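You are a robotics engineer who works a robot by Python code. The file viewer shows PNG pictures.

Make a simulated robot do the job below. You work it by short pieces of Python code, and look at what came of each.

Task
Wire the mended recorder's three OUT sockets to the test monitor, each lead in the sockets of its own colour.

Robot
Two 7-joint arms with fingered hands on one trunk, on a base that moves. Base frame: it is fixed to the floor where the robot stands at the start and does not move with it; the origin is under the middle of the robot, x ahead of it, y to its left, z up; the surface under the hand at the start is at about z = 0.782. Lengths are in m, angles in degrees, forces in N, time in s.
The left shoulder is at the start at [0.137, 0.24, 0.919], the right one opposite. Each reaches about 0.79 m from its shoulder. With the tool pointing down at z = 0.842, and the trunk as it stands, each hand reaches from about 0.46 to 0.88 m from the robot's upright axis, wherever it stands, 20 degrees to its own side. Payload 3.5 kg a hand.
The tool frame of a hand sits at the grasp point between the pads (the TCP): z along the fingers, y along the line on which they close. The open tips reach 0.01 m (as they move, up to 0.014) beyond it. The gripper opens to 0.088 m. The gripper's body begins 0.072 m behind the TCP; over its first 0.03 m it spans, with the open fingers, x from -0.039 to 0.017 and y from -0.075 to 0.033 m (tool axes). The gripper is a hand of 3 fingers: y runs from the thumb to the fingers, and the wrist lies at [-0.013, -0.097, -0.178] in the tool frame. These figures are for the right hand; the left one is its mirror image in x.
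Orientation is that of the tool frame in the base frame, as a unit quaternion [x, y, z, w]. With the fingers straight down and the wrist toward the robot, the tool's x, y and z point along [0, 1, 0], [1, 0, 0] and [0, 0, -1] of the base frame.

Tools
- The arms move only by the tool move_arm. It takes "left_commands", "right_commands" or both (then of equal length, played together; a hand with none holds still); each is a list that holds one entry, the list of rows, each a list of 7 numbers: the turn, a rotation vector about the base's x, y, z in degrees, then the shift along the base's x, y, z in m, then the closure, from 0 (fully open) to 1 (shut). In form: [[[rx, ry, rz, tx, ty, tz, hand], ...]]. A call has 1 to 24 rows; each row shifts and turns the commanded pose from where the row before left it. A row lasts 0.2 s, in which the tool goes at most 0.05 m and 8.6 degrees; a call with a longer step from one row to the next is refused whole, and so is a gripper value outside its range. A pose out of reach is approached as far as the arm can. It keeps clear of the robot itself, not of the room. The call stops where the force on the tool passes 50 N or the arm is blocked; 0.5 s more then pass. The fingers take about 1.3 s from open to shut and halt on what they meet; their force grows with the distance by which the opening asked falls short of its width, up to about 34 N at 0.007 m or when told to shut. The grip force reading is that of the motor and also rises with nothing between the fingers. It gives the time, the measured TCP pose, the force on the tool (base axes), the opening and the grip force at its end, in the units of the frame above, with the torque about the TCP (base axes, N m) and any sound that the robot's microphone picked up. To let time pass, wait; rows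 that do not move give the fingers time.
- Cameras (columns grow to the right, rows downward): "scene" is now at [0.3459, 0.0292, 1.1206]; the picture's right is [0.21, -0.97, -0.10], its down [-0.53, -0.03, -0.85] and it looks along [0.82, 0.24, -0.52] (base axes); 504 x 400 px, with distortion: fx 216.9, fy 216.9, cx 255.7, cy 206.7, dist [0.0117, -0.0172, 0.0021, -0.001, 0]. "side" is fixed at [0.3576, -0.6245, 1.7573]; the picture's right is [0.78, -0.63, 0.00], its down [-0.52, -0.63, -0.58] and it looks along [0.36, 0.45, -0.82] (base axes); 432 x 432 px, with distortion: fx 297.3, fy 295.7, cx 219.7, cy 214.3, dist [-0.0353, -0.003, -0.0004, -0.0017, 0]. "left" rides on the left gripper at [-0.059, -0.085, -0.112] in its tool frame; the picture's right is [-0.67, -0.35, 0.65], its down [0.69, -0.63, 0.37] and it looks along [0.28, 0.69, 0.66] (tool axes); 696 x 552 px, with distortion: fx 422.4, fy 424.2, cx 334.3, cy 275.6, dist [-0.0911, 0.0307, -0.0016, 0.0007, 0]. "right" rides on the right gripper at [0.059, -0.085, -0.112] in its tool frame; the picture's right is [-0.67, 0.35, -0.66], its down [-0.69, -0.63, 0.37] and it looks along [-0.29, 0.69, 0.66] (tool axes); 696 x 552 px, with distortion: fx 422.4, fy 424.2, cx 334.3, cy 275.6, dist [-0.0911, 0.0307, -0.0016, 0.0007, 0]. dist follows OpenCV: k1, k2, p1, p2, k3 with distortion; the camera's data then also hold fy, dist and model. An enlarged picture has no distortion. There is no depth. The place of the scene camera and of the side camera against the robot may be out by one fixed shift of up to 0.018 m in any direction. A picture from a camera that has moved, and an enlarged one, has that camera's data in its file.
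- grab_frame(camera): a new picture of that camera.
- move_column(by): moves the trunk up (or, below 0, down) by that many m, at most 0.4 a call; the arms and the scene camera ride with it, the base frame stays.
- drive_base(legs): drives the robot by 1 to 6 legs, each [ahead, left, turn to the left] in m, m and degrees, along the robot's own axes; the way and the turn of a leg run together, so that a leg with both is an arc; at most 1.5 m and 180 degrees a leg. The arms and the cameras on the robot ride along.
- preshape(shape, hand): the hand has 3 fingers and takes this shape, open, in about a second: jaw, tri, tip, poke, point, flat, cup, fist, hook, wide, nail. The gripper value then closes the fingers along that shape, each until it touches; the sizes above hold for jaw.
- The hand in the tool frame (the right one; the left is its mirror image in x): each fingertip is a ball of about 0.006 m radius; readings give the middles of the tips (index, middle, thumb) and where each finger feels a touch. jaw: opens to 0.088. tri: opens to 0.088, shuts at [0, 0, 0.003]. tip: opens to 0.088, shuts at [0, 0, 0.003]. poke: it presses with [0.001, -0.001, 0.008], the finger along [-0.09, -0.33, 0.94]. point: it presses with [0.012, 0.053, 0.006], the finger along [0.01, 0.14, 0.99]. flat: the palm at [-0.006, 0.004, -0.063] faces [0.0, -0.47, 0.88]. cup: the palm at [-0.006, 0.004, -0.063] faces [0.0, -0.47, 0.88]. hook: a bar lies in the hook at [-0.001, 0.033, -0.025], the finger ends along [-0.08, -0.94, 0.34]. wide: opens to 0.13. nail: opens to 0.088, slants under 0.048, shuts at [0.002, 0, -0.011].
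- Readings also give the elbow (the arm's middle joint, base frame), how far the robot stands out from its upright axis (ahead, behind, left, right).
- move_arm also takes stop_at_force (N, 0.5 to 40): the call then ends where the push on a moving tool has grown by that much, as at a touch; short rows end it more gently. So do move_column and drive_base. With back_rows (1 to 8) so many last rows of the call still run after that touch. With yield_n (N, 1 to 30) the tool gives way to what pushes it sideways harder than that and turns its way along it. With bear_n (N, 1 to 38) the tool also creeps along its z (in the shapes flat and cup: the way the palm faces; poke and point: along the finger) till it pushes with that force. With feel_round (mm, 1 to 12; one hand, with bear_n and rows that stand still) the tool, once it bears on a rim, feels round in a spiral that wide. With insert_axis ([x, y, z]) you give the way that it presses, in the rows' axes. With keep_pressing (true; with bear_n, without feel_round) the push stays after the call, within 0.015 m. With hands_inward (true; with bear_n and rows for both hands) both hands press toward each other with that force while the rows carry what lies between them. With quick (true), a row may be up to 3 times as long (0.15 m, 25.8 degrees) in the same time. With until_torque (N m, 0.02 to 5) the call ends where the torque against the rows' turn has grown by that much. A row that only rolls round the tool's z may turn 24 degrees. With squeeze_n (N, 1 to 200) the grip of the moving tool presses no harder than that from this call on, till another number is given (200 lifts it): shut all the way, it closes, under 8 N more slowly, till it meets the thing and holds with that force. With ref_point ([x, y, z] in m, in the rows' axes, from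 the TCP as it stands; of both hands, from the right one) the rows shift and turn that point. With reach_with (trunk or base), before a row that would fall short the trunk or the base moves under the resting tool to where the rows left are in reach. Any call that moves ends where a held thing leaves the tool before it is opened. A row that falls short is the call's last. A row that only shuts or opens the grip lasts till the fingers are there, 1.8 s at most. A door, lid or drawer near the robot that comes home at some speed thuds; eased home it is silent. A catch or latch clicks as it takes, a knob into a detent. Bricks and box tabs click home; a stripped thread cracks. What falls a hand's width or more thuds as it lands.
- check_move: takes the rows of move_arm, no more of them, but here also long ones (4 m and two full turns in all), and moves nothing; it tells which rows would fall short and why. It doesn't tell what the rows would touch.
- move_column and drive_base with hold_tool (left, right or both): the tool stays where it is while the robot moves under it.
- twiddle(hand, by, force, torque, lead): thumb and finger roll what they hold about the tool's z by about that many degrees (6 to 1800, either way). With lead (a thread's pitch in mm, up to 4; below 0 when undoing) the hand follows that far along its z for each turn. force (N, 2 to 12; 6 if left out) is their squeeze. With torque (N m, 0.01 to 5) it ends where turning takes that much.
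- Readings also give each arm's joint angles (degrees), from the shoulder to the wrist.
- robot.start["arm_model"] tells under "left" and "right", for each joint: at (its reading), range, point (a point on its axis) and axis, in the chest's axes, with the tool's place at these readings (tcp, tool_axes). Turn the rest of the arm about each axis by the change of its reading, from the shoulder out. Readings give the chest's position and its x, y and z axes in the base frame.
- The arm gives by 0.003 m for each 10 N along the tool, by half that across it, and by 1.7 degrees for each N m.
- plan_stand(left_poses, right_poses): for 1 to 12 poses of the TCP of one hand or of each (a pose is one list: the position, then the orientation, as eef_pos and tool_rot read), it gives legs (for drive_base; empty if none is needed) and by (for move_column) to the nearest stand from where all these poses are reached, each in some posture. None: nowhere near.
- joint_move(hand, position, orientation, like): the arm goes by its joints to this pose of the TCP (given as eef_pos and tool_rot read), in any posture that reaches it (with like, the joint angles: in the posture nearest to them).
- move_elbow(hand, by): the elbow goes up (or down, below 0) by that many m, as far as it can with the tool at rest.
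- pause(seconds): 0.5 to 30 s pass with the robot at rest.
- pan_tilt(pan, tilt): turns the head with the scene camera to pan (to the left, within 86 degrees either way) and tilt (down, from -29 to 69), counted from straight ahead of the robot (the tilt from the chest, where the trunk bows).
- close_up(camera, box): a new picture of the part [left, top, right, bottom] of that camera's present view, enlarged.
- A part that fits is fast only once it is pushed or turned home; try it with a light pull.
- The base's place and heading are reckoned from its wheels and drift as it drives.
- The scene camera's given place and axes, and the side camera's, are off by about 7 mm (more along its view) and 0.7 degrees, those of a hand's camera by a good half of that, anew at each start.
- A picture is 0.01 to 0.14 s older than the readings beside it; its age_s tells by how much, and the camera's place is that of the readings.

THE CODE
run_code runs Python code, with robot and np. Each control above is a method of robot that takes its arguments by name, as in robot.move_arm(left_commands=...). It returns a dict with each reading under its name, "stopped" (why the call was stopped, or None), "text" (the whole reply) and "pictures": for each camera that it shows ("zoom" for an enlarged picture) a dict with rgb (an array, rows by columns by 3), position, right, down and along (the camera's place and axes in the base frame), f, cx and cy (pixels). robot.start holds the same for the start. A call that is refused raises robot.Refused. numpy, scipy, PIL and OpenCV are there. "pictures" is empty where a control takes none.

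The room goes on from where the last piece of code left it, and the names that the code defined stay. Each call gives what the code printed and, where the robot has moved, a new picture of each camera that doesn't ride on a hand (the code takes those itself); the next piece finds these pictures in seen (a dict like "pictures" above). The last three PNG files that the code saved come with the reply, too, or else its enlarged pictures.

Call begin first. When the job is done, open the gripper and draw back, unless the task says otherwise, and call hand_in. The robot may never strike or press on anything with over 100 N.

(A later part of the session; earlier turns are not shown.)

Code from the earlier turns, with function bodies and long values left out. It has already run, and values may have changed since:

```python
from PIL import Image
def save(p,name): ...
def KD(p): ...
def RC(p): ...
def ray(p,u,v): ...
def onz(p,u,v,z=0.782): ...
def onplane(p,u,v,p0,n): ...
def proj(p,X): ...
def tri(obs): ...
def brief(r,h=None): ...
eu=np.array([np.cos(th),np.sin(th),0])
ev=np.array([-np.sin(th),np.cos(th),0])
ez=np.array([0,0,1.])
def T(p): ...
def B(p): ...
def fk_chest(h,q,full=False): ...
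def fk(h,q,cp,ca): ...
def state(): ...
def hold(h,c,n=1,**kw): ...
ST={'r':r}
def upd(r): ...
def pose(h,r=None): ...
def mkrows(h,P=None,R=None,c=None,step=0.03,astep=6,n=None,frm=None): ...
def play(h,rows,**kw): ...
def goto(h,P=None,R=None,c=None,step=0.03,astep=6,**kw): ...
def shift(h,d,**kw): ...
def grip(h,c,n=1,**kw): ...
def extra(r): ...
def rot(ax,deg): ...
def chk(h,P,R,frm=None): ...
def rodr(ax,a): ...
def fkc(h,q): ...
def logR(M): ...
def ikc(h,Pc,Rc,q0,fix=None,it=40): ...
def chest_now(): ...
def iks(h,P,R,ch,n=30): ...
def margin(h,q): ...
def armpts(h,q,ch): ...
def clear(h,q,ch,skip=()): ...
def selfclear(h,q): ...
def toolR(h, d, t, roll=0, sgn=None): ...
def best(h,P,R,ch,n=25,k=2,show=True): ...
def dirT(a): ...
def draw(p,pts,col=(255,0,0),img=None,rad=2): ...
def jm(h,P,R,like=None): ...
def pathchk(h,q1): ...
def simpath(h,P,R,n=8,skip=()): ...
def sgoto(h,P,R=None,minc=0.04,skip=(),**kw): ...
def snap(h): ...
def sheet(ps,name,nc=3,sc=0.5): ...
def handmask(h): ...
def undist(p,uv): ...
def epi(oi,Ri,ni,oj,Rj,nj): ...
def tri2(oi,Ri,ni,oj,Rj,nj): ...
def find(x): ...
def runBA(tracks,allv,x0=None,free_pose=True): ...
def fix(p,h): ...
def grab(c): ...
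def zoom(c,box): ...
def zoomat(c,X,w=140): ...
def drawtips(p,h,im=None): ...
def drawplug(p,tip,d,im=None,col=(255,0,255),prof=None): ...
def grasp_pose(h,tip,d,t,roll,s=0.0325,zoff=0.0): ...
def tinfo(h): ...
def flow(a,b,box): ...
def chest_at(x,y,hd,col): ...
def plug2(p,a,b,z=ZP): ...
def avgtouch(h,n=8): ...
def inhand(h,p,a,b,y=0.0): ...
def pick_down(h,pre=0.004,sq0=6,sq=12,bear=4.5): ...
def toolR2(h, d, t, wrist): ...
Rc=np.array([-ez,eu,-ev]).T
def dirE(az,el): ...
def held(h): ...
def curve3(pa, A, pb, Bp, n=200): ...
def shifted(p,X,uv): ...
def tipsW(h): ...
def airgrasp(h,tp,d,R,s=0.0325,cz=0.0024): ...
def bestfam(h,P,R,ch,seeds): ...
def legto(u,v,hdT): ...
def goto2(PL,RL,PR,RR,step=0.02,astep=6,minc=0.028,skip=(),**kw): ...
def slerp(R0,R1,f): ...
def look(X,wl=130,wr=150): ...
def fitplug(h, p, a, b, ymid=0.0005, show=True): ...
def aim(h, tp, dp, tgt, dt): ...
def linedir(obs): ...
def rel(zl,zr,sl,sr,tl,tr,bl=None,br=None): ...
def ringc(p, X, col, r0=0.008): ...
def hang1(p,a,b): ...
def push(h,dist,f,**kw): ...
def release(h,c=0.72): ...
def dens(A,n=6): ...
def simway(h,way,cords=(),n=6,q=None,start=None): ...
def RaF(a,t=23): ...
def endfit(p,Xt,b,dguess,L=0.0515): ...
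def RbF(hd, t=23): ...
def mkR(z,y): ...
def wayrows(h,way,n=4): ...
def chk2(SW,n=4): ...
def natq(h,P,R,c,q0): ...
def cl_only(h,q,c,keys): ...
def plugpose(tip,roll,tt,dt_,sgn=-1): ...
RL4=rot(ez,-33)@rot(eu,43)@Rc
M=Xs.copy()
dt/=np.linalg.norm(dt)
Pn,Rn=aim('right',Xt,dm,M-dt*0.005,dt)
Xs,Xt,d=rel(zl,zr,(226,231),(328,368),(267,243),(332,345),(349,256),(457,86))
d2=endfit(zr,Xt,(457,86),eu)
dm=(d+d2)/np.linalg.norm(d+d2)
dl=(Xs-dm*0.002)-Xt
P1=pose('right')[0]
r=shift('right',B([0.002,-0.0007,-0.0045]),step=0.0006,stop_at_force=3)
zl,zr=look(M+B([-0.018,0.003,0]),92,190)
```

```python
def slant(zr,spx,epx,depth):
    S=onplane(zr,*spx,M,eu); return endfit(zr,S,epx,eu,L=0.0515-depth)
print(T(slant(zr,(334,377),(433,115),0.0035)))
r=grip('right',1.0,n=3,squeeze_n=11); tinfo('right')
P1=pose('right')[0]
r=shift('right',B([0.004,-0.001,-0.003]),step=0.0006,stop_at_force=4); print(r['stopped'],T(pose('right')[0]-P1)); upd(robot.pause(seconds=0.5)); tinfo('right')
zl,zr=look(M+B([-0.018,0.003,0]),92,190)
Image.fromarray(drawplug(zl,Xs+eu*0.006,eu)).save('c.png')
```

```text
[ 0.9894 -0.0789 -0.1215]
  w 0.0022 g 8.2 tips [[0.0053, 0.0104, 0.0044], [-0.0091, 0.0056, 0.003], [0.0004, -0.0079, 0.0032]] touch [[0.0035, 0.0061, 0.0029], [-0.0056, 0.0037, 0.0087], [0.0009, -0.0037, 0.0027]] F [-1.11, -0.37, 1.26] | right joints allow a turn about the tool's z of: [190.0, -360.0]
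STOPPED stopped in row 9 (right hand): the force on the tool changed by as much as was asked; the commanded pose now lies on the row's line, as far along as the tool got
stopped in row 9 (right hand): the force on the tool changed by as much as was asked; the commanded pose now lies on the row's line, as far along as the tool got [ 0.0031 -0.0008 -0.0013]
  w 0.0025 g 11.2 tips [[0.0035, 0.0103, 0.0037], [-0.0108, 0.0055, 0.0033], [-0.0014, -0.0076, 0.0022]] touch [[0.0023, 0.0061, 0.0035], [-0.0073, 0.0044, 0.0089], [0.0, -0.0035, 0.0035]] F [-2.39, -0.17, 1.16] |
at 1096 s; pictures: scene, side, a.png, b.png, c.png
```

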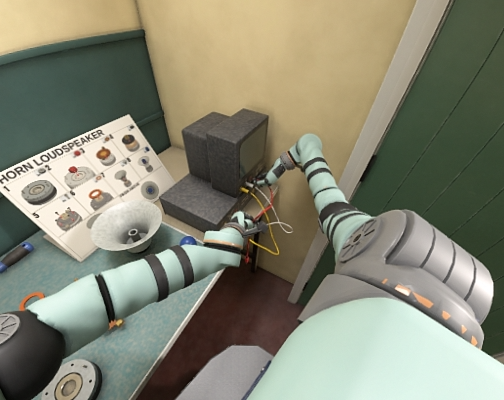

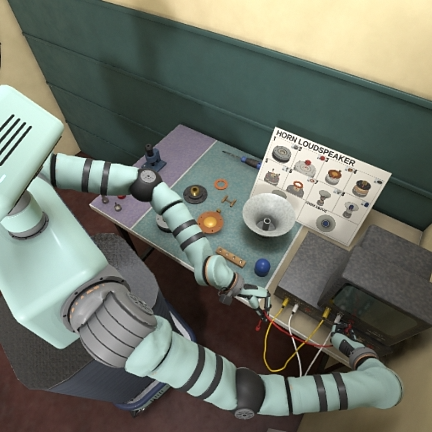

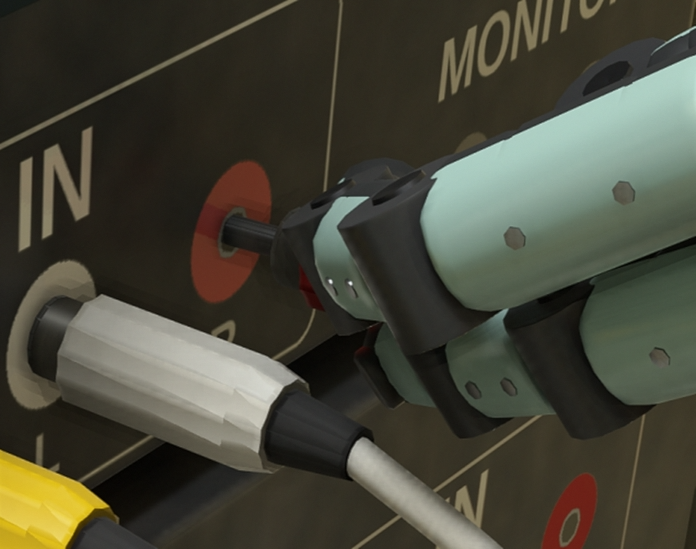

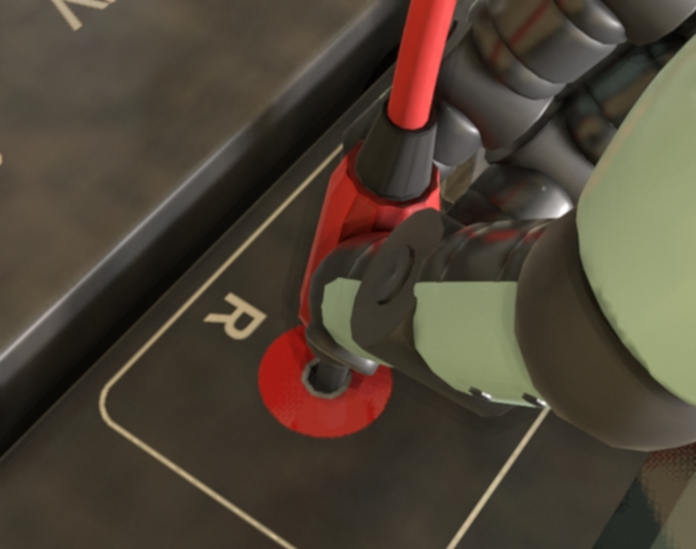

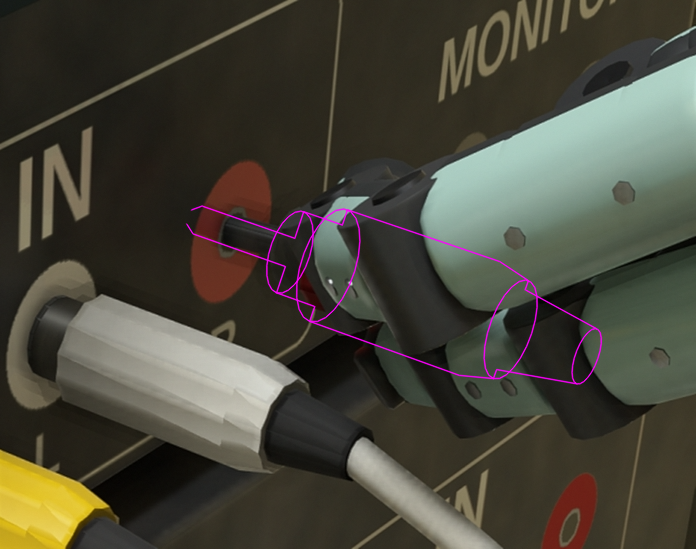

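```python
print(T(slant(zr,(325,377),(410,121),0.0055)))
r=grip('right',1.0,n=3,squeeze_n=15); tinfo('right')
s=push('right',0.010,6); tinfo('right')
zl,zr=look(M+B([-0.018,0.003,0]),92,190)
```

```text
[ 0.9936 -0.0558 -0.0979]
  w 0.0013 g 14.5 tips [[0.0024, 0.0091, 0.0039], [-0.0087, 0.005, 0.0023], [0.0003, -0.0073, 0.0034]] touch [[0.0024, 0.0069, 0.0047], [-0.0061, 0.0026, 0.0079], [0.0003, -0.0034, 0.0035]] F [-2.63, 0.23, 1.01] | right joints allow a turn about the tool's z of: [190.0, -360.0]
STOPPED stopped in row 9 (right hand): the force on the tool changed by as much as was asked; the commanded pose now lies on the row's line, as far along as the tool got
  moved [ 4.1 -0.9 -1.8] F [-3.5  0.3  0.3] g 14.7  []
  w 0.0009 g 14.7 tips [[0.0024, 0.0091, 0.0039], [-0.009, 0.0047, 0.0019], [-0.0043, -0.0042, 0.001]] touch [[0.0026, 0.0063, 0.0037], None, [-0.0033, -0.0017, 0.0024]] F [-3.43, -0.82, 0.26] |
at 1100 s; pictures: scene, side, a.png, b.png
```

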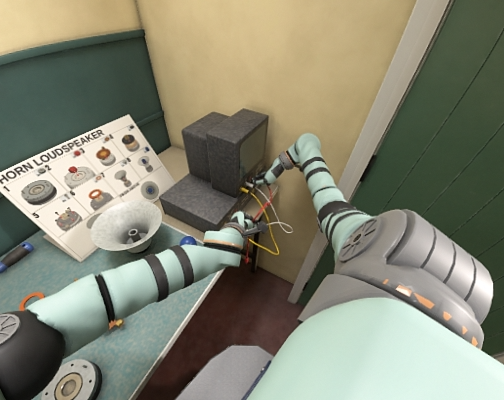

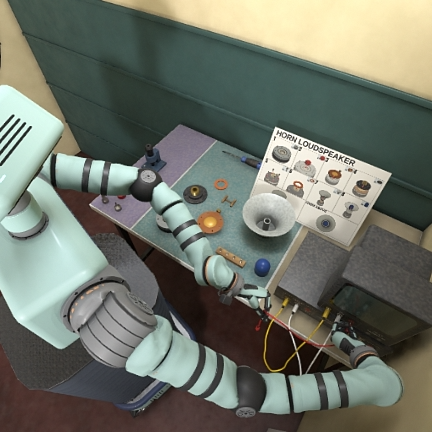

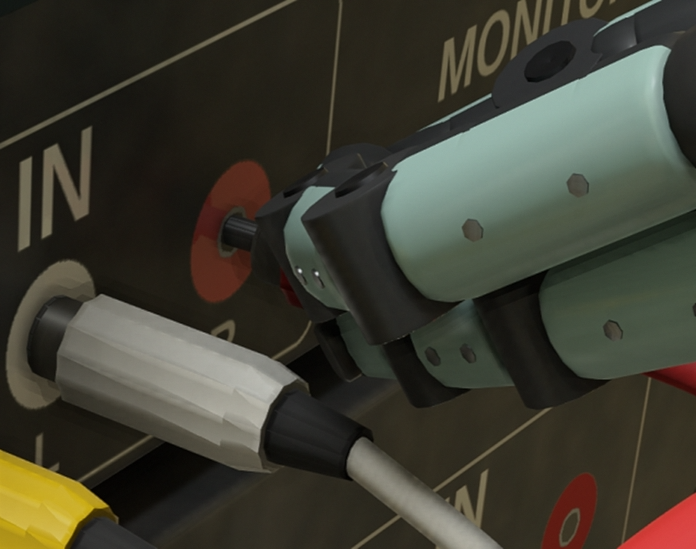

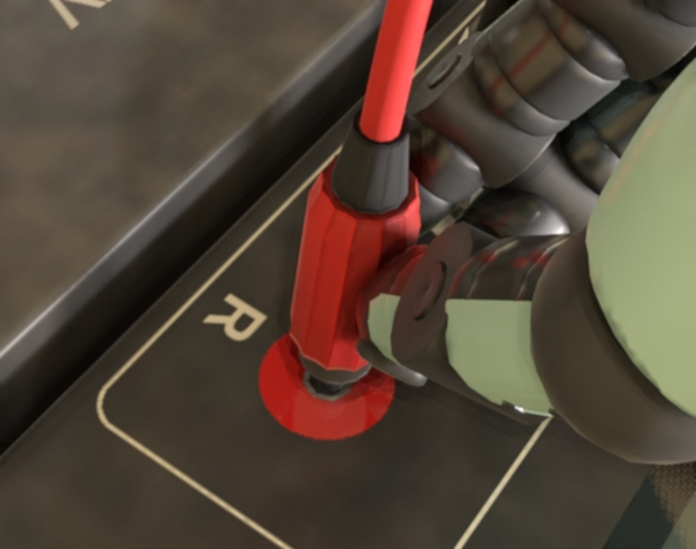

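```python
r=shift('right',-eu*0.0015,step=0.002)
r=grip('right',0.79,n=2,squeeze_n=200); tinfo('right')
r=shift('right',B([-0.004,-0.002,0.014]),step=0.004)
Rg=toolR('right',eu,30,-8); tipP=M+eu*0.009
Pg=airgrasp('right',tipP,eu,Rg,s=0.036,cz=0.0018)-ev*0.002
simway('right',[(Pg-Rg[:,2]*0.018,Rg),(Pg,Rg),(Pg+eu*0.008,Rg)])
print([cl_only('right',natq('right',p,Rg,chest_now(),np.array(ST['r']['right_joint angles'])),chest_now(),[k]) for p in (Pg,) for k in ('wall','door')])
upd(robot.pause(seconds=0.5))
zl,zr=look(M+B([-0.018,0.003,0]),92,190)
```

```text
w 0.018 g 0.0 tips [[0.0037, 0.0157, 0.0035], [-0.0087, 0.0145, 0.0033], [0.0, -0.0156, 0.0017]] touch None F [-0.09, -0.11, 0.11] | right joints allow a turn about the tool's z of: [190.0, -360.0]
   [ 0.513 -0.874  0.917] (np.float64(0.027), 'door', 7) margin 38 [  29.   51.   20.   52.  119. -126.  -95.] cords []
   [ 0.522 -0.876  0.902] (np.float64(0.025), 'mon', 11) margin 38 [  32.   50.   19.   46.  114. -124. -100.] cords []
   [ 0.53  -0.876  0.902] (np.float64(0.017), 'mon', 11) margin 40 [  34.   50.   19.   44.  113. -123. -102.] cords []
[(np.float64(0.028), 'wall', 9), (np.float64(0.057), 'door', 7)]
at 1104 s; pictures: scene, side, a.png, b.png
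```

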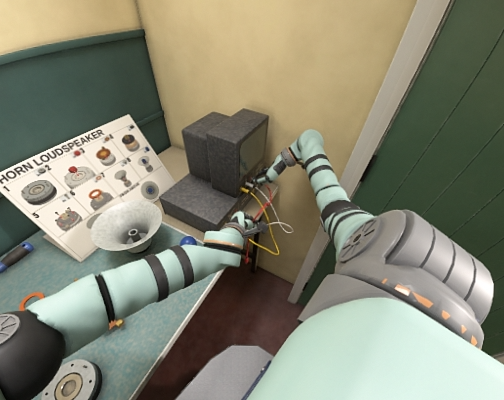

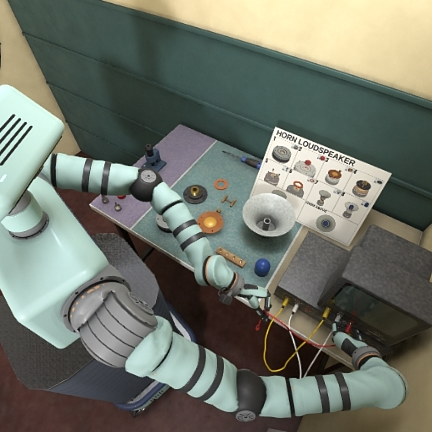

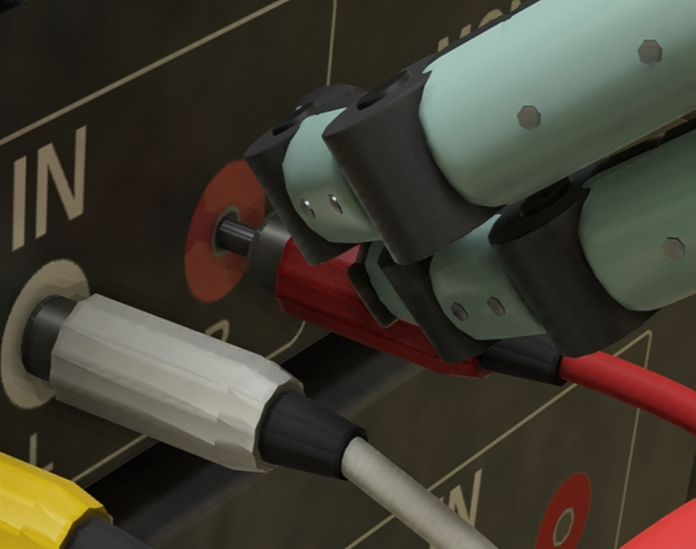

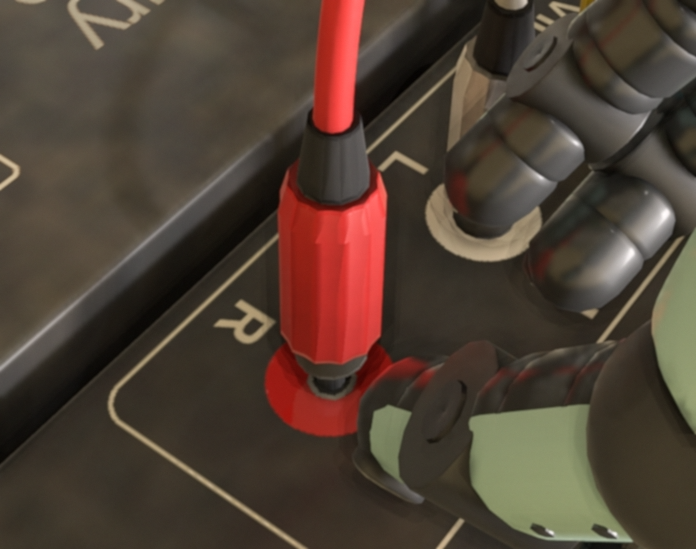

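```python
e,er=tri([(zl,563,366),(zr,333,124)]); print(T(e),er,T(e-M))
dp=(M-e)/np.linalg.norm(M-e); tipP=e+dp*0.052; print(T(dp),T(tipP-M))
Pg=airgrasp('right',tipP,dp,Rg,s=0.036,cz=0.0018)-ev*0.0015
r=sgoto('right',Pg-Rg[:,2]*0.018,Rg,step=0.003,astep=2.5,minc=0.012,skip=('mon','rec'),stop_at_force=3)
if r and not r['stopped']:
    r=shift('right',Pg-pose('right')[0],step=0.002,stop_at_force=2.5)
tinfo('right'); print(T(pose('right')[0]-Pg)); print([cl_only('right',np.array(ST['r']['right_joint angles']),chest_now(),[k]) for k in ('wall','door')])
upd(robot.pause(seconds=0.5))
zl,zr=look(M+B([-0.02,0.003,0]),110,190); save(zoomat('scene',B([0.42,-0.92,1.0]),130),'c.png')
```

```text
[ 0.507  -0.8737  0.8988] [0.0006, 0.0006] [-0.044   0.0002 -0.0022]
[ 0.9988 -0.0035  0.049 ] [ 0.008  -0.      0.0004]
  w 0.018 g 0.1 tips [[0.0037, 0.0157, 0.0035], [-0.0087, 0.0145, 0.0033], [0.0, -0.0156, 0.0017]] touch [None, [-0.0071, 0.0323, -0.0026], None] F [0.4, -0.3, 2.3] | right joints allow a turn about the tool's z of: [170.0, -120.0]
[-0.0003 -0.0027 -0.    ]
[(np.float64(0.027), 'wall', 9), (np.float64(0.05), 'door', 7)]
at 1112 s; pictures: scene, side, a.png, b.png, c.png
```

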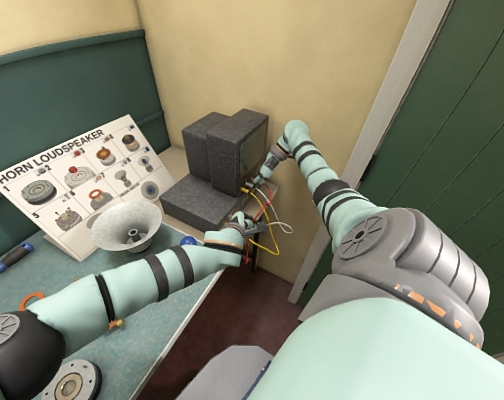

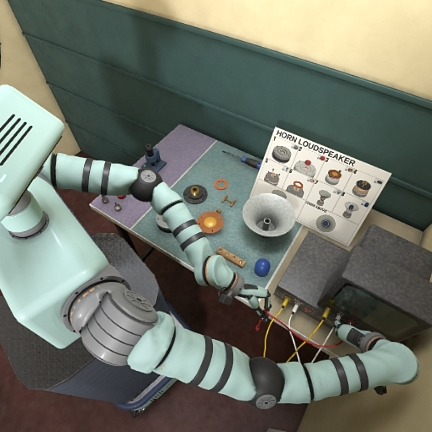

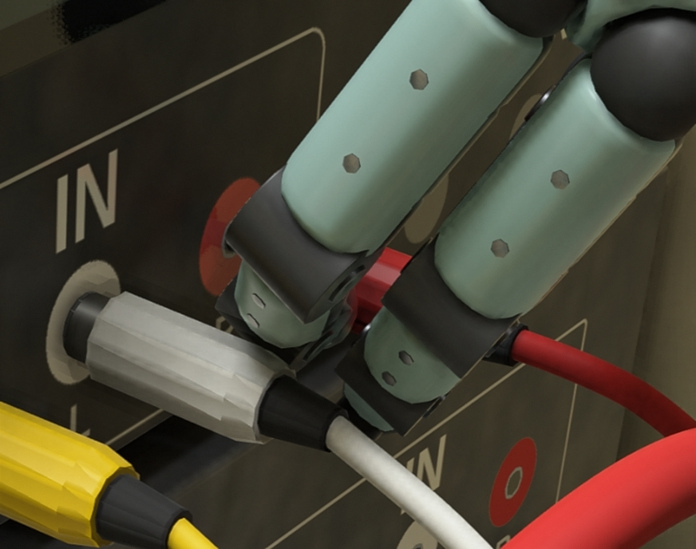

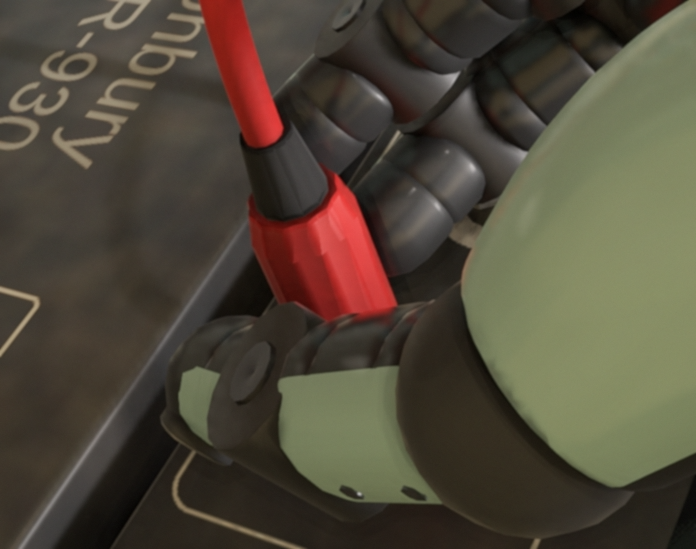

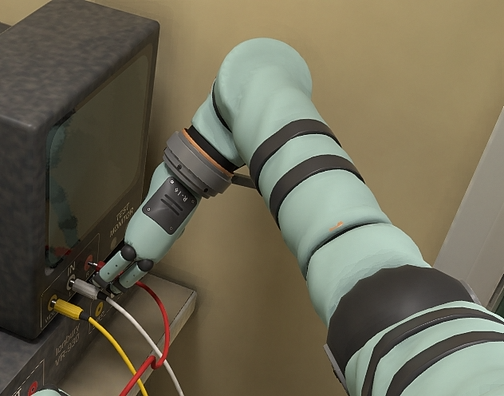

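```python
r=grip('right',1.0,n=4,squeeze_n=6); tinfo('right')
r=shift('right',ev*0.002,step=0.001); 
r=grip('right',1.0,n=3,squeeze_n=14); tinfo('right'); avgtouch('right',2)
zl,zr=look(M+B([-0.02,0.003,0]),110,190)
```

```text
w 0.0079 g 4.5 tips [[0.0056, 0.0088, 0.0046], [-0.0093, 0.0136, 0.0025], [0.0, -0.0081, 0.0026]] touch [[0.0027, 0.0061, 0.0011], [-0.0088, 0.0082, 0.0039], [-0.0013, -0.0039, 0.0008]] F [-0.58, -0.06, 0.69] | right joints allow a turn about the tool's z of: [170.0, -120.0]
  w 0.0076 g 10.3 tips [[0.0059, 0.0059, 0.0036], [-0.0108, 0.0113, 0.0033], [0.0003, -0.0074, 0.002]] touch [[0.0041, 0.0072, -0.0034], [-0.0097, 0.0073, 0.002], [-0.0016, -0.0029, -0.0002]] F [-0.89, -0.65, -0.87] | right joints allow a turn about the tool's z of: [170.0, -120.0]
  touch [[0.0048, 0.006, -0.0033], [-0.0085, 0.0081, 0.0017], [-0.0008, -0.0033, -0.0012]] tips [[0.0057, 0.0055, 0.0031], [-0.0088, 0.0123, 0.0026], [0.0007, -0.006, 0.0022]] F [-1.02 -0.93 -1.68] g 14.2
at 1116 s; pictures: scene, side, a.png, b.png
```

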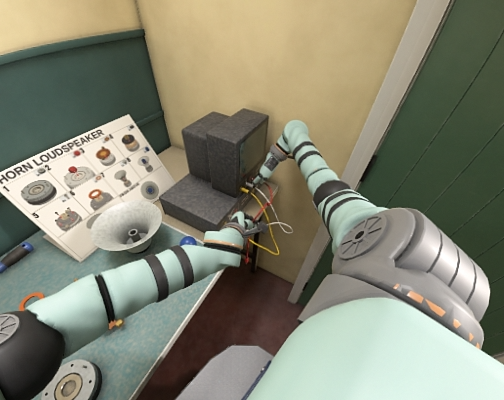

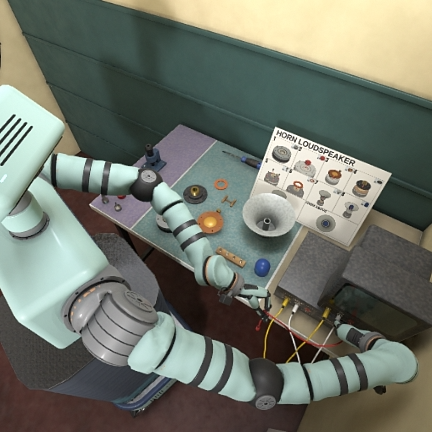

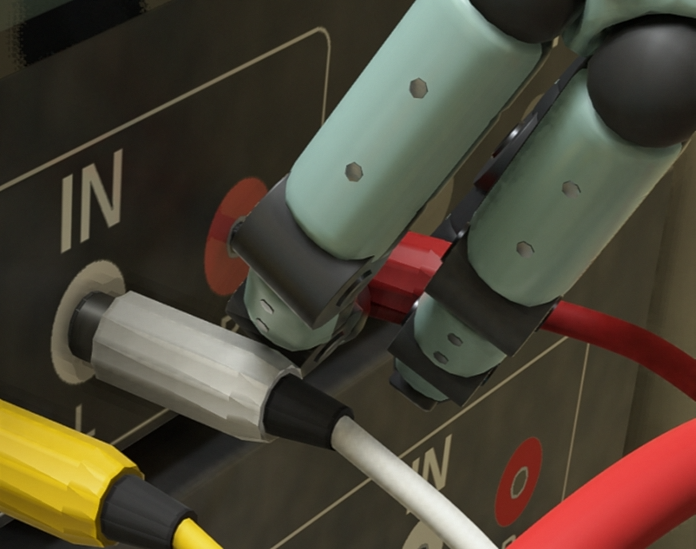

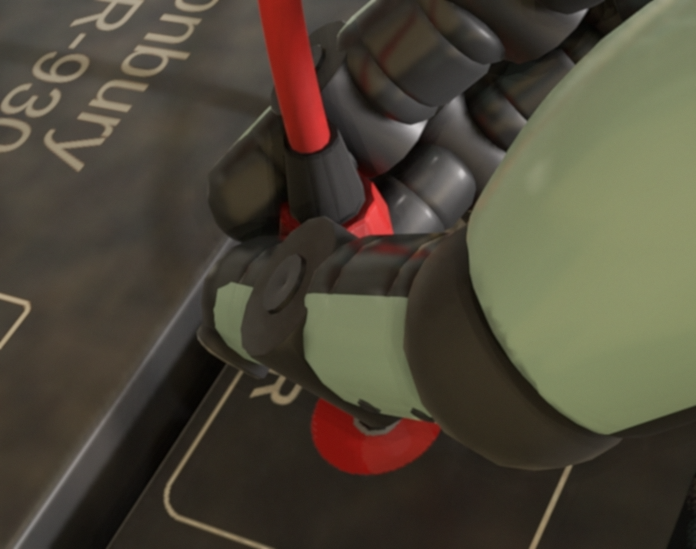

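```python
r=shift('right',-ez*0.0018-ev*0.0005,step=0.001); upd(robot.pause(seconds=0.5)); tinfo('right')
r=grip('right',1.0,n=3,squeeze_n=19); tinfo('right')
s=push('right',0.013,13); tinfo('right')
zl,zr=look(M+B([-0.02,0.003,0]),110,190)
```

```text
w 0.0058 g 9.4 tips [[0.0049, 0.0054, 0.0034], [-0.0094, 0.0117, 0.0022], [0.0007, -0.006, 0.0022]] touch [[0.0028, 0.006, -0.0028], [-0.0104, 0.0073, 0.0015], [-0.0013, -0.0025, -0.0005]] F [-1.45, -0.58, 0.28] | 
  w 0.0054 g 13.2 tips [[0.0062, 0.0039, 0.0031], [-0.01, 0.0122, 0.0021], [0.0007, -0.006, 0.0022]] touch [[0.0044, 0.0055, -0.0038], [-0.0101, 0.0084, 0.0018], [-0.0005, -0.0026, -0.0004]] F [-1.34, -0.75, 0.18] | right joints allow a turn about the tool's z of: [170.0, -120.0]
STOPPED stopped in row 9 (right hand): the force on the tool changed by as much as was asked; the commanded pose now lies on the row's line, as far along as the tool got
  moved [ 3.  -0.1 -1.3] F [-6.8 -1.4 -0.3] g 19.0  []
  w 0.0061 g 19.2 tips [[0.006, 0.0015, 0.0016], [-0.0084, 0.0104, 0.0019], [0.0029, -0.0042, 0.0013]] touch [[0.0051, 0.0038, -0.0037], [-0.0091, 0.0081, 0.0005], [0.0017, -0.0006, -0.0034]] F [-6.03, -3.38, -0.27] |
at 1121 s; pictures: scene, side, a.png, b.png
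```

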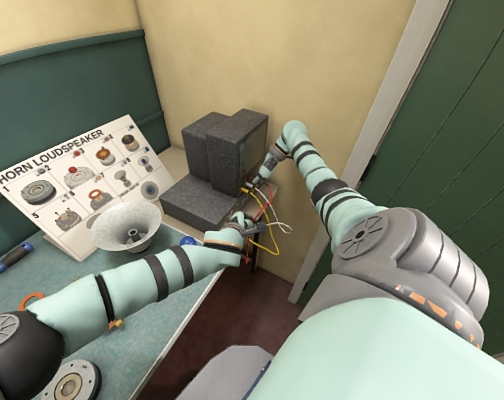

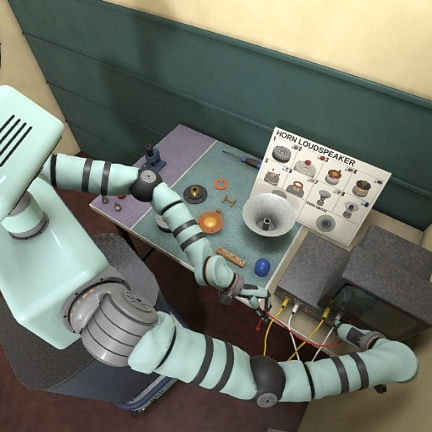

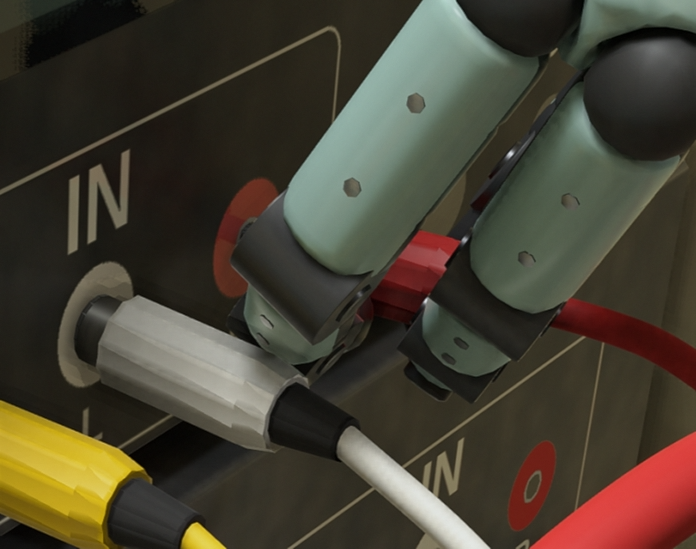

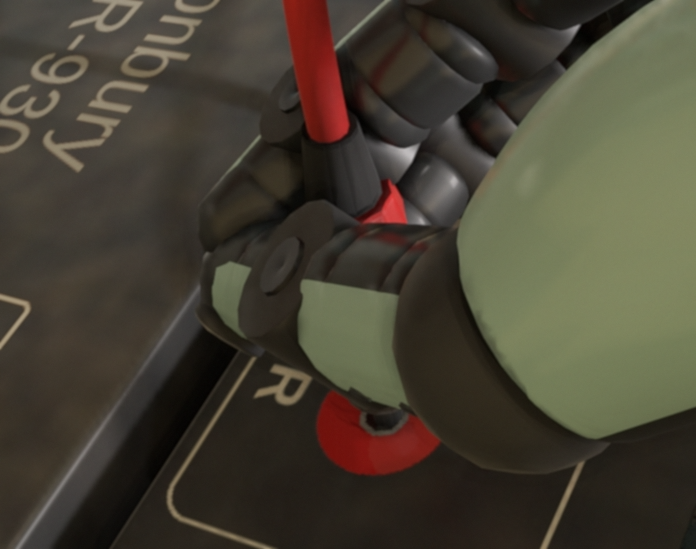

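```python
r=shift('right',-eu*0.002,step=0.002)
r=grip('right',0.84,n=2,squeeze_n=200); tinfo('right')
r=shift('right',B([0,-0.0015,0.004]),step=0.002)
r=grip('right',0.79,n=2); upd(robot.pause(seconds=0.5)); tinfo('right')
zl,zr=look(M+B([-0.02,0.003,0]),110,190); print(T(pose('right')[0]-M))
```

```text
w 0.0147 g 0.0 tips [[0.0052, 0.0128, 0.0037], [-0.0101, 0.0123, 0.0027], [0.0, -0.0144, 0.0017]] touch [None, [-0.0077, 0.0316, -0.0042], None] F [-1.24, -1.68, 0.19] | right joints allow a turn about the tool's z of: [170.0, -120.0]
  w 0.0192 g 0.1 tips [[0.0054, 0.0147, 0.0041], [-0.0099, 0.0145, 0.0033], [0.0003, -0.0161, 0.0024]] touch None F [0.19, -0.07, -0.06] | 
[-0.0281 -0.0028  0.0014]
at 1126 s; pictures: scene, side, a.png, b.png
```

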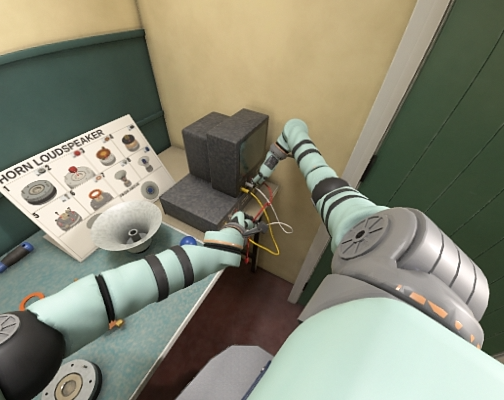

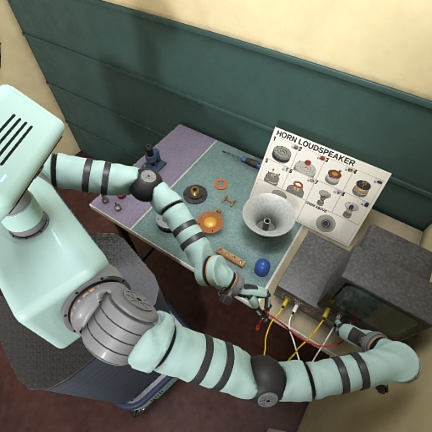

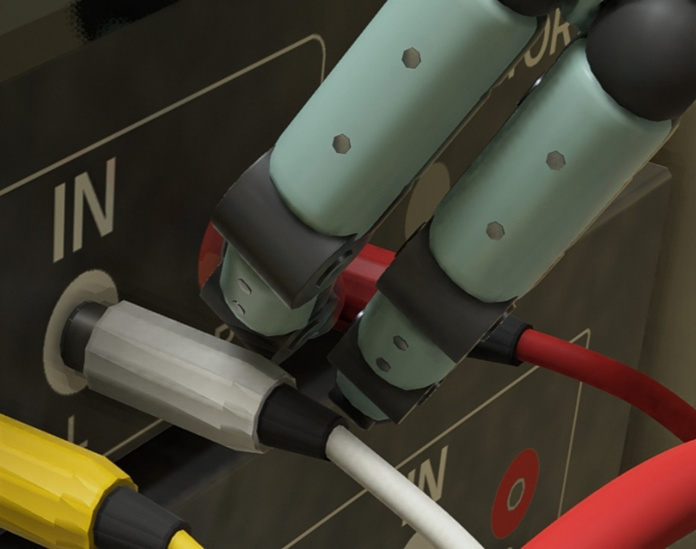

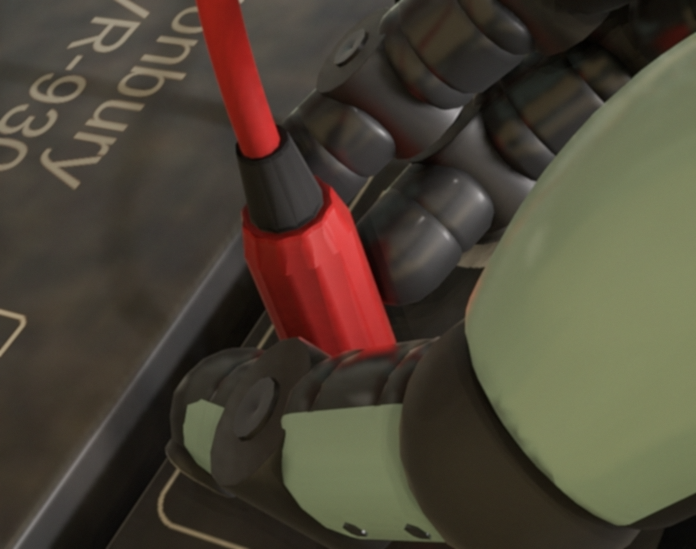

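```python
e,er=tri([(zl,522,343),(zr,260,148)]); print(T(e-M),er)
P,R=pose('right'); Rg2=toolR('right',eu,26,-8)
Pg=M+eu*(0.0085-0.0335)-Rg2@np.array([-0.0012,0,0.0042])-ev*0.0012; print(T(Pg-M))
print([cl_only('right',natq('right',Pg+eu*0.008,Rg2,chest_now(),np.array(ST['r']['right_joint angles'])),chest_now(),[k]) for k in ('wall','door','mon')])
r=goto('right',Pg,Rg2,step=0.001,astep=1); print(T(pose('right')[0]-M))
r=grip('right',1.0,n=4,squeeze_n=6); tinfo('right')
r=grip('right',1.0,n=3,squeeze_n=12); avgtouch('right',2)
zl,zr=look(M+B([-0.02,0.003,0]),110,190)
```

```text
[-0.0432 -0.0019 -0.0019] [0.0008, 0.0008]
[-0.0279 -0.0007  0.0032]
[(np.float64(0.03), 'wall', 9), (np.float64(0.072), 'door', 6), (np.float64(0.009), 'mon', 11)]
[-0.0279 -0.0001  0.0038]
  w 0.0061 g 5.8 tips [[0.0046, 0.0092, 0.0043], [-0.0089, 0.0091, 0.0027], [0.0, -0.0102, 0.0016]] touch [[0.0041, 0.005, 0.0032], [-0.0093, 0.0055, 0.0061], [-0.0006, -0.0061, 0.0032]] F [-0.55, 0.99, 0.0] | right joints allow a turn about the tool's z of: [170.0, -120.0]
  touch [[0.004, 0.0049, 0.0033], [-0.01, 0.006, 0.007], [-0.0002, -0.0049, 0.0034]] tips [[0.0039, 0.0084, 0.004], [-0.0089, 0.0091, 0.0027], [0.0, -0.009, 0.0026]] F [-1.48  1.44 -0.02] g 12.1
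at 1131 s; pictures: scene, side, a.png, b.png
```

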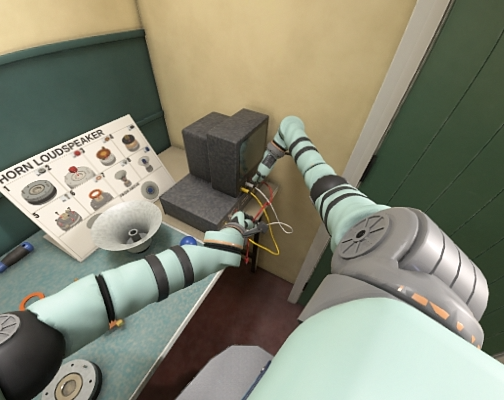

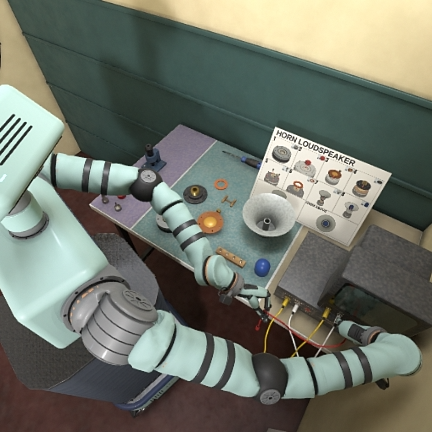

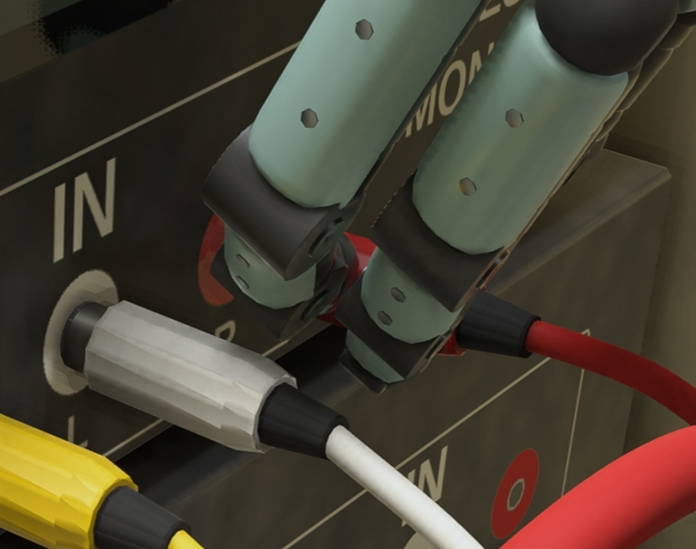

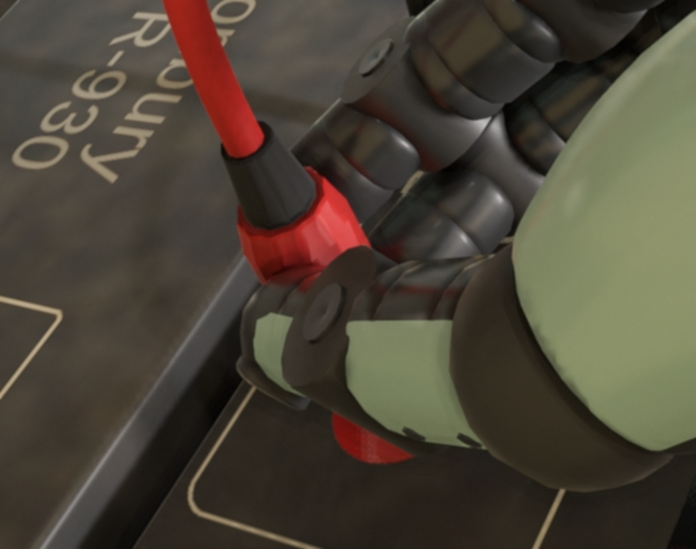

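```python
r=shift('right',ev*0.0012,step=0.001)
r=grip('right',1.0,n=3,squeeze_n=21); tinfo('right')
s=push('right',0.013,15); tinfo('right')
zl,zr=look(M+B([-0.02,0.003,0]),110,190); print(T(pose('right')[0]-M))
```

```text
w 0.0043 g 20.9 tips [[0.0095, 0.0066, 0.0027], [-0.0101, 0.0077, 0.0031], [0.0001, -0.009, 0.0013]] touch [[0.0076, 0.0048, 0.0035], [-0.0085, 0.0059, 0.009], [0.001, -0.0061, 0.0033]] F [-0.12, 1.25, 0.77] | right joints allow a turn about the tool's z of: [170.0, -120.0]
  moved [ 9.9  0.3 -0.5] F [-12.8   3.7   1.2] g 21.0 SNAP ['heard: snap']
  w 0.0042 g 20.6 tips [[0.0055, 0.0093, 0.0043], [-0.0087, 0.0079, 0.0027], [0.0012, -0.0084, 0.0019]] touch [[0.0051, 0.0057, 0.0031], [-0.009, 0.0062, 0.0077], [0.0014, -0.0048, 0.0041]] F [-13.3, -0.38, 1.16] | 
[-0.0186  0.0002  0.0044]
at 1136 s; pictures: scene, side, a.png, b.png
```

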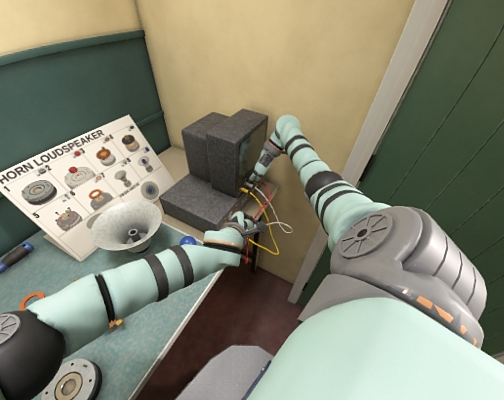

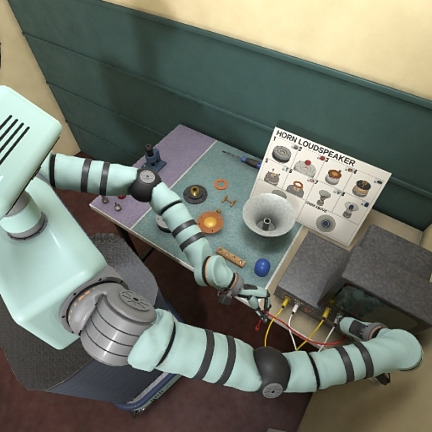

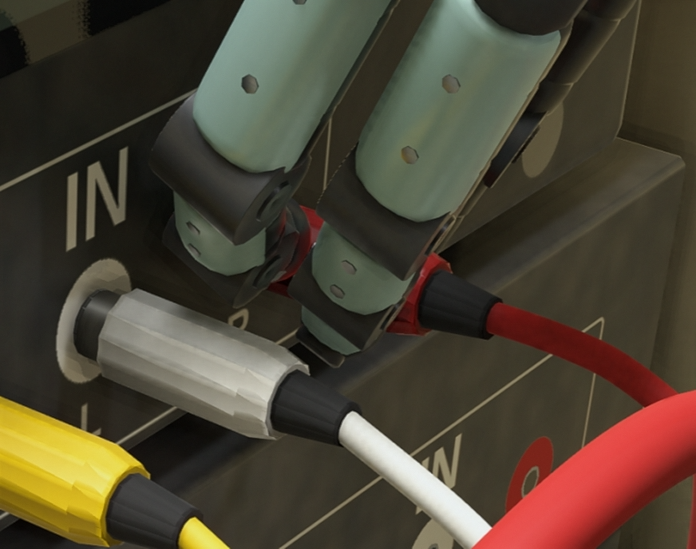

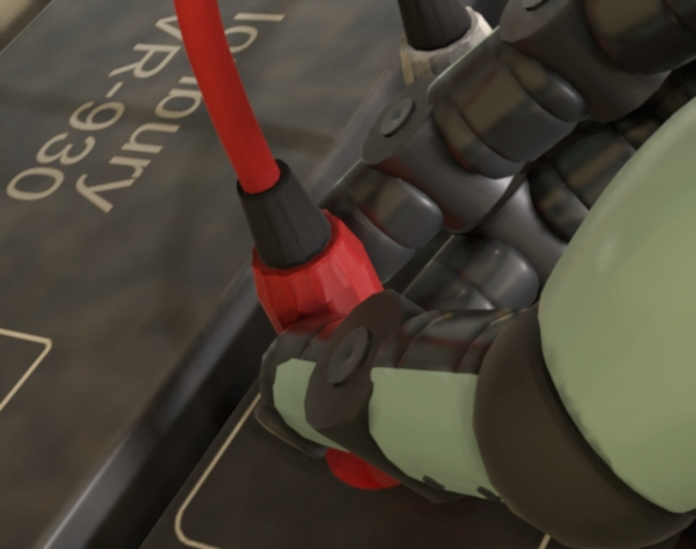

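```python
r=shift('right',-eu*0.0045,step=0.002)
r=grip('right',0.81,n=2,squeeze_n=200); tinfo('right')
r=shift('right',B([-0.003,-0.001,0.012]),step=0.004)
r=shift('right',B([-0.012,0.0,0.035]),step=0.008)
zl=zoomat('left',M-eu*0.015+ev*0.03,150); zr=zoomat('right',M-eu*0.015+ev*0.01,200); save(zl,'a.png'); save(zr,'b.png'); save(grab('left'),'c.png'); brief(ST['r'])
```

```text
w 0.0165 g 0.0 tips [[0.0052, 0.0138, 0.0042], [-0.0099, 0.0141, 0.0032], [0.0, -0.015, 0.0023]] touch [None, [-0.0084, 0.0308, -0.0006], None] F [-0.32, -0.16, 0.53] | right joints allow a turn about the tool's z of: [170.0, -120.0]
t=1141.8 stopped=None base=[0.2489, -0.1683, 4.8] chest=[0.241, -0.1688, 1.219] travel=[-0.294, 0.161]
 left: pos=[0.598, -0.5118, 0.9281] q=[0.728, 0.557, -0.317, 0.243] F=[0.0, 0.1, -0.1] w=0.0 g=20.2 j=[83.5, -15.0, -91.7, 64.1, 31.5, -39.7, 142.5] elb=[0.5242, -0.0785, 1.1339]
 right: pos=[0.7585, -0.6749, 0.951] q=[-0.165, 0.958, -0.035, 0.233] F=[-0.9, -0.1, 0.2] w=0.0167 g=0.1 j=[31.5, 55.5, 15.5, 54.1, 124.6, -130.8, -85.7] elb=[0.4639, -0.6281, 1.0901]
at 1142 s; pictures: scene, side, a.png, b.png, c.png
```

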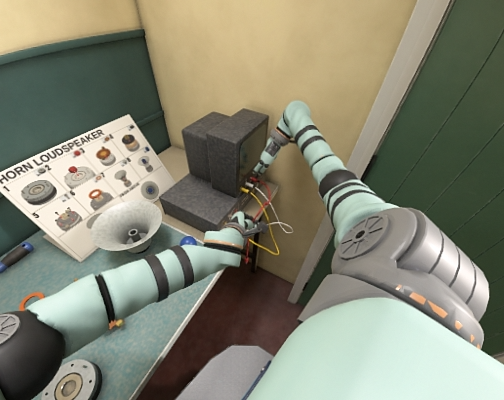

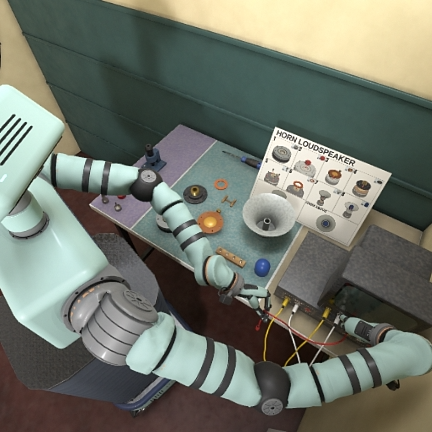

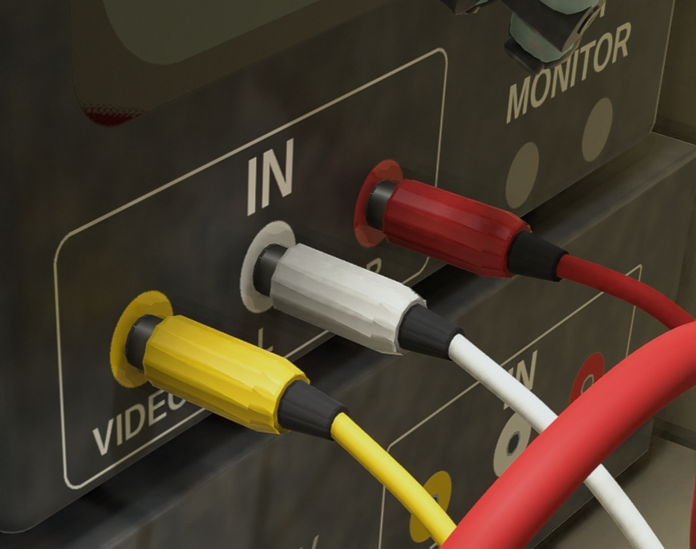

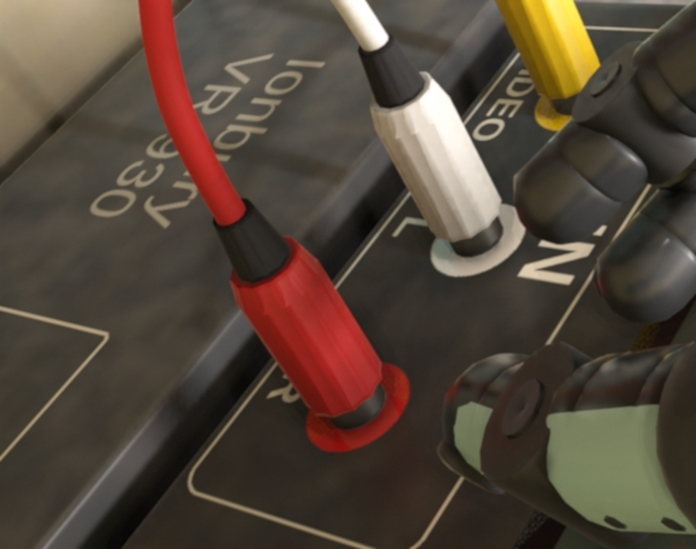

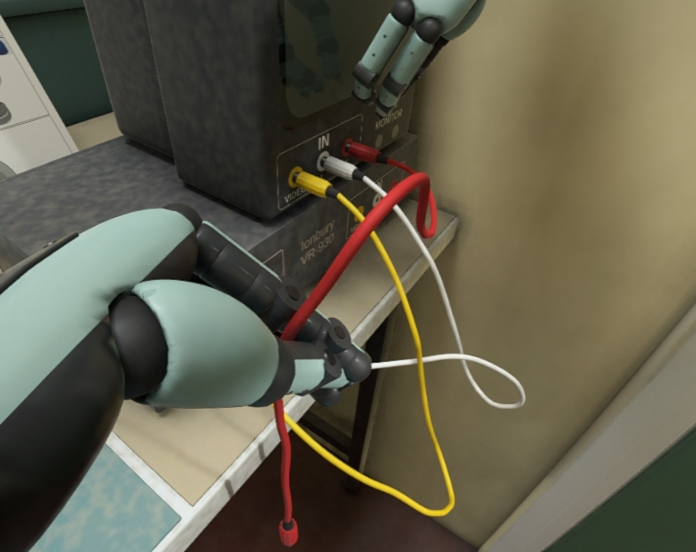

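```python
Rq=toolR('right',eu,30,-25)
r=sgoto('right',B([0.495,-0.80,1.03]),Rq,step=0.01,astep=4,minc=0.012,skip=('mon',))
r=sgoto('right',B([0.48,-0.76,1.09]),Rq,step=0.012,minc=0.02)
brief(ST['r'],'right')
legs=legto(0.085,-0.258,-19); print(legs)
r=upd(robot.drive_base(legs=legs,hold_tool='both')); print(r['stopped'],extra(r))
r=upd(robot.move_column(by=-0.05,hold_tool='both')); brief(r); print(r['stopped'],extra(r))
print(T(pose('left')[0]),T(pose('right')[0]),T([*r['robot x, y, heading'][:2],0]),T(r['right_elbow']))
print(cl_only('right',np.array(ST['r']['right_joint angles']),chest_now(),['door','wall']))
upd(robot.pan_tilt(pan=-32,tilt=42))
```

```text
t=1147.2 stopped=None base=[0.2489, -0.1683, 4.8] chest=[0.2423, -0.1705, 1.219] travel=[-0.294, 0.161]
 right: pos=[0.6882, -0.576, 1.0898] q=[-0.2, 0.923, -0.169, 0.281] F=[0.1, 0.7, 0.5] w=0.0167 g=0.1 j=[12.9, 69.1, 21.0, 109.2, 132.7, -122.0, -55.0] elb=[0.3863, -0.6816, 1.1253]
[[-0.09308526410691077, -0.04372947367825726, 0.0], [0.0, 0.0, -5.999999999999999]]
None 
t=1152.5 stopped=None base=[0.1568, -0.2142, -0.7] chest=[0.1672, -0.2203, 1.1687] travel=[-0.244, 0.211]
 left: pos=[0.6008, -0.5061, 0.9298] q=[0.727, 0.558, -0.316, 0.246] F=[-0.3, -0.7, 0.2] w=0.0 g=20.0 j=[91.5, 6.3, -89.8, 77.2, 39.0, -37.9, 139.7] elb=[0.5106, -0.0714, 1.1279]
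 right: pos=[0.6939, -0.5726, 1.0915] q=[-0.203, 0.923, -0.166, 0.281] F=[0.7, 0.1, -0.6] w=0.0167 g=0.0 j=[54.8, 62.3, -8.8, 92.3, 129.9, -126.3, -48.6] elb=[0.4012, -0.6892, 1.114]
None 
[ 0.4173 -0.6655  0.9298] [ 0.4856 -0.7573  1.0915] [ 0.0838 -0.2519  0.    ] [ 0.1713 -0.7789  1.114 ]
(np.float64(0.068), 'door', 4)
at 1154 s; pictures: scene, side
```

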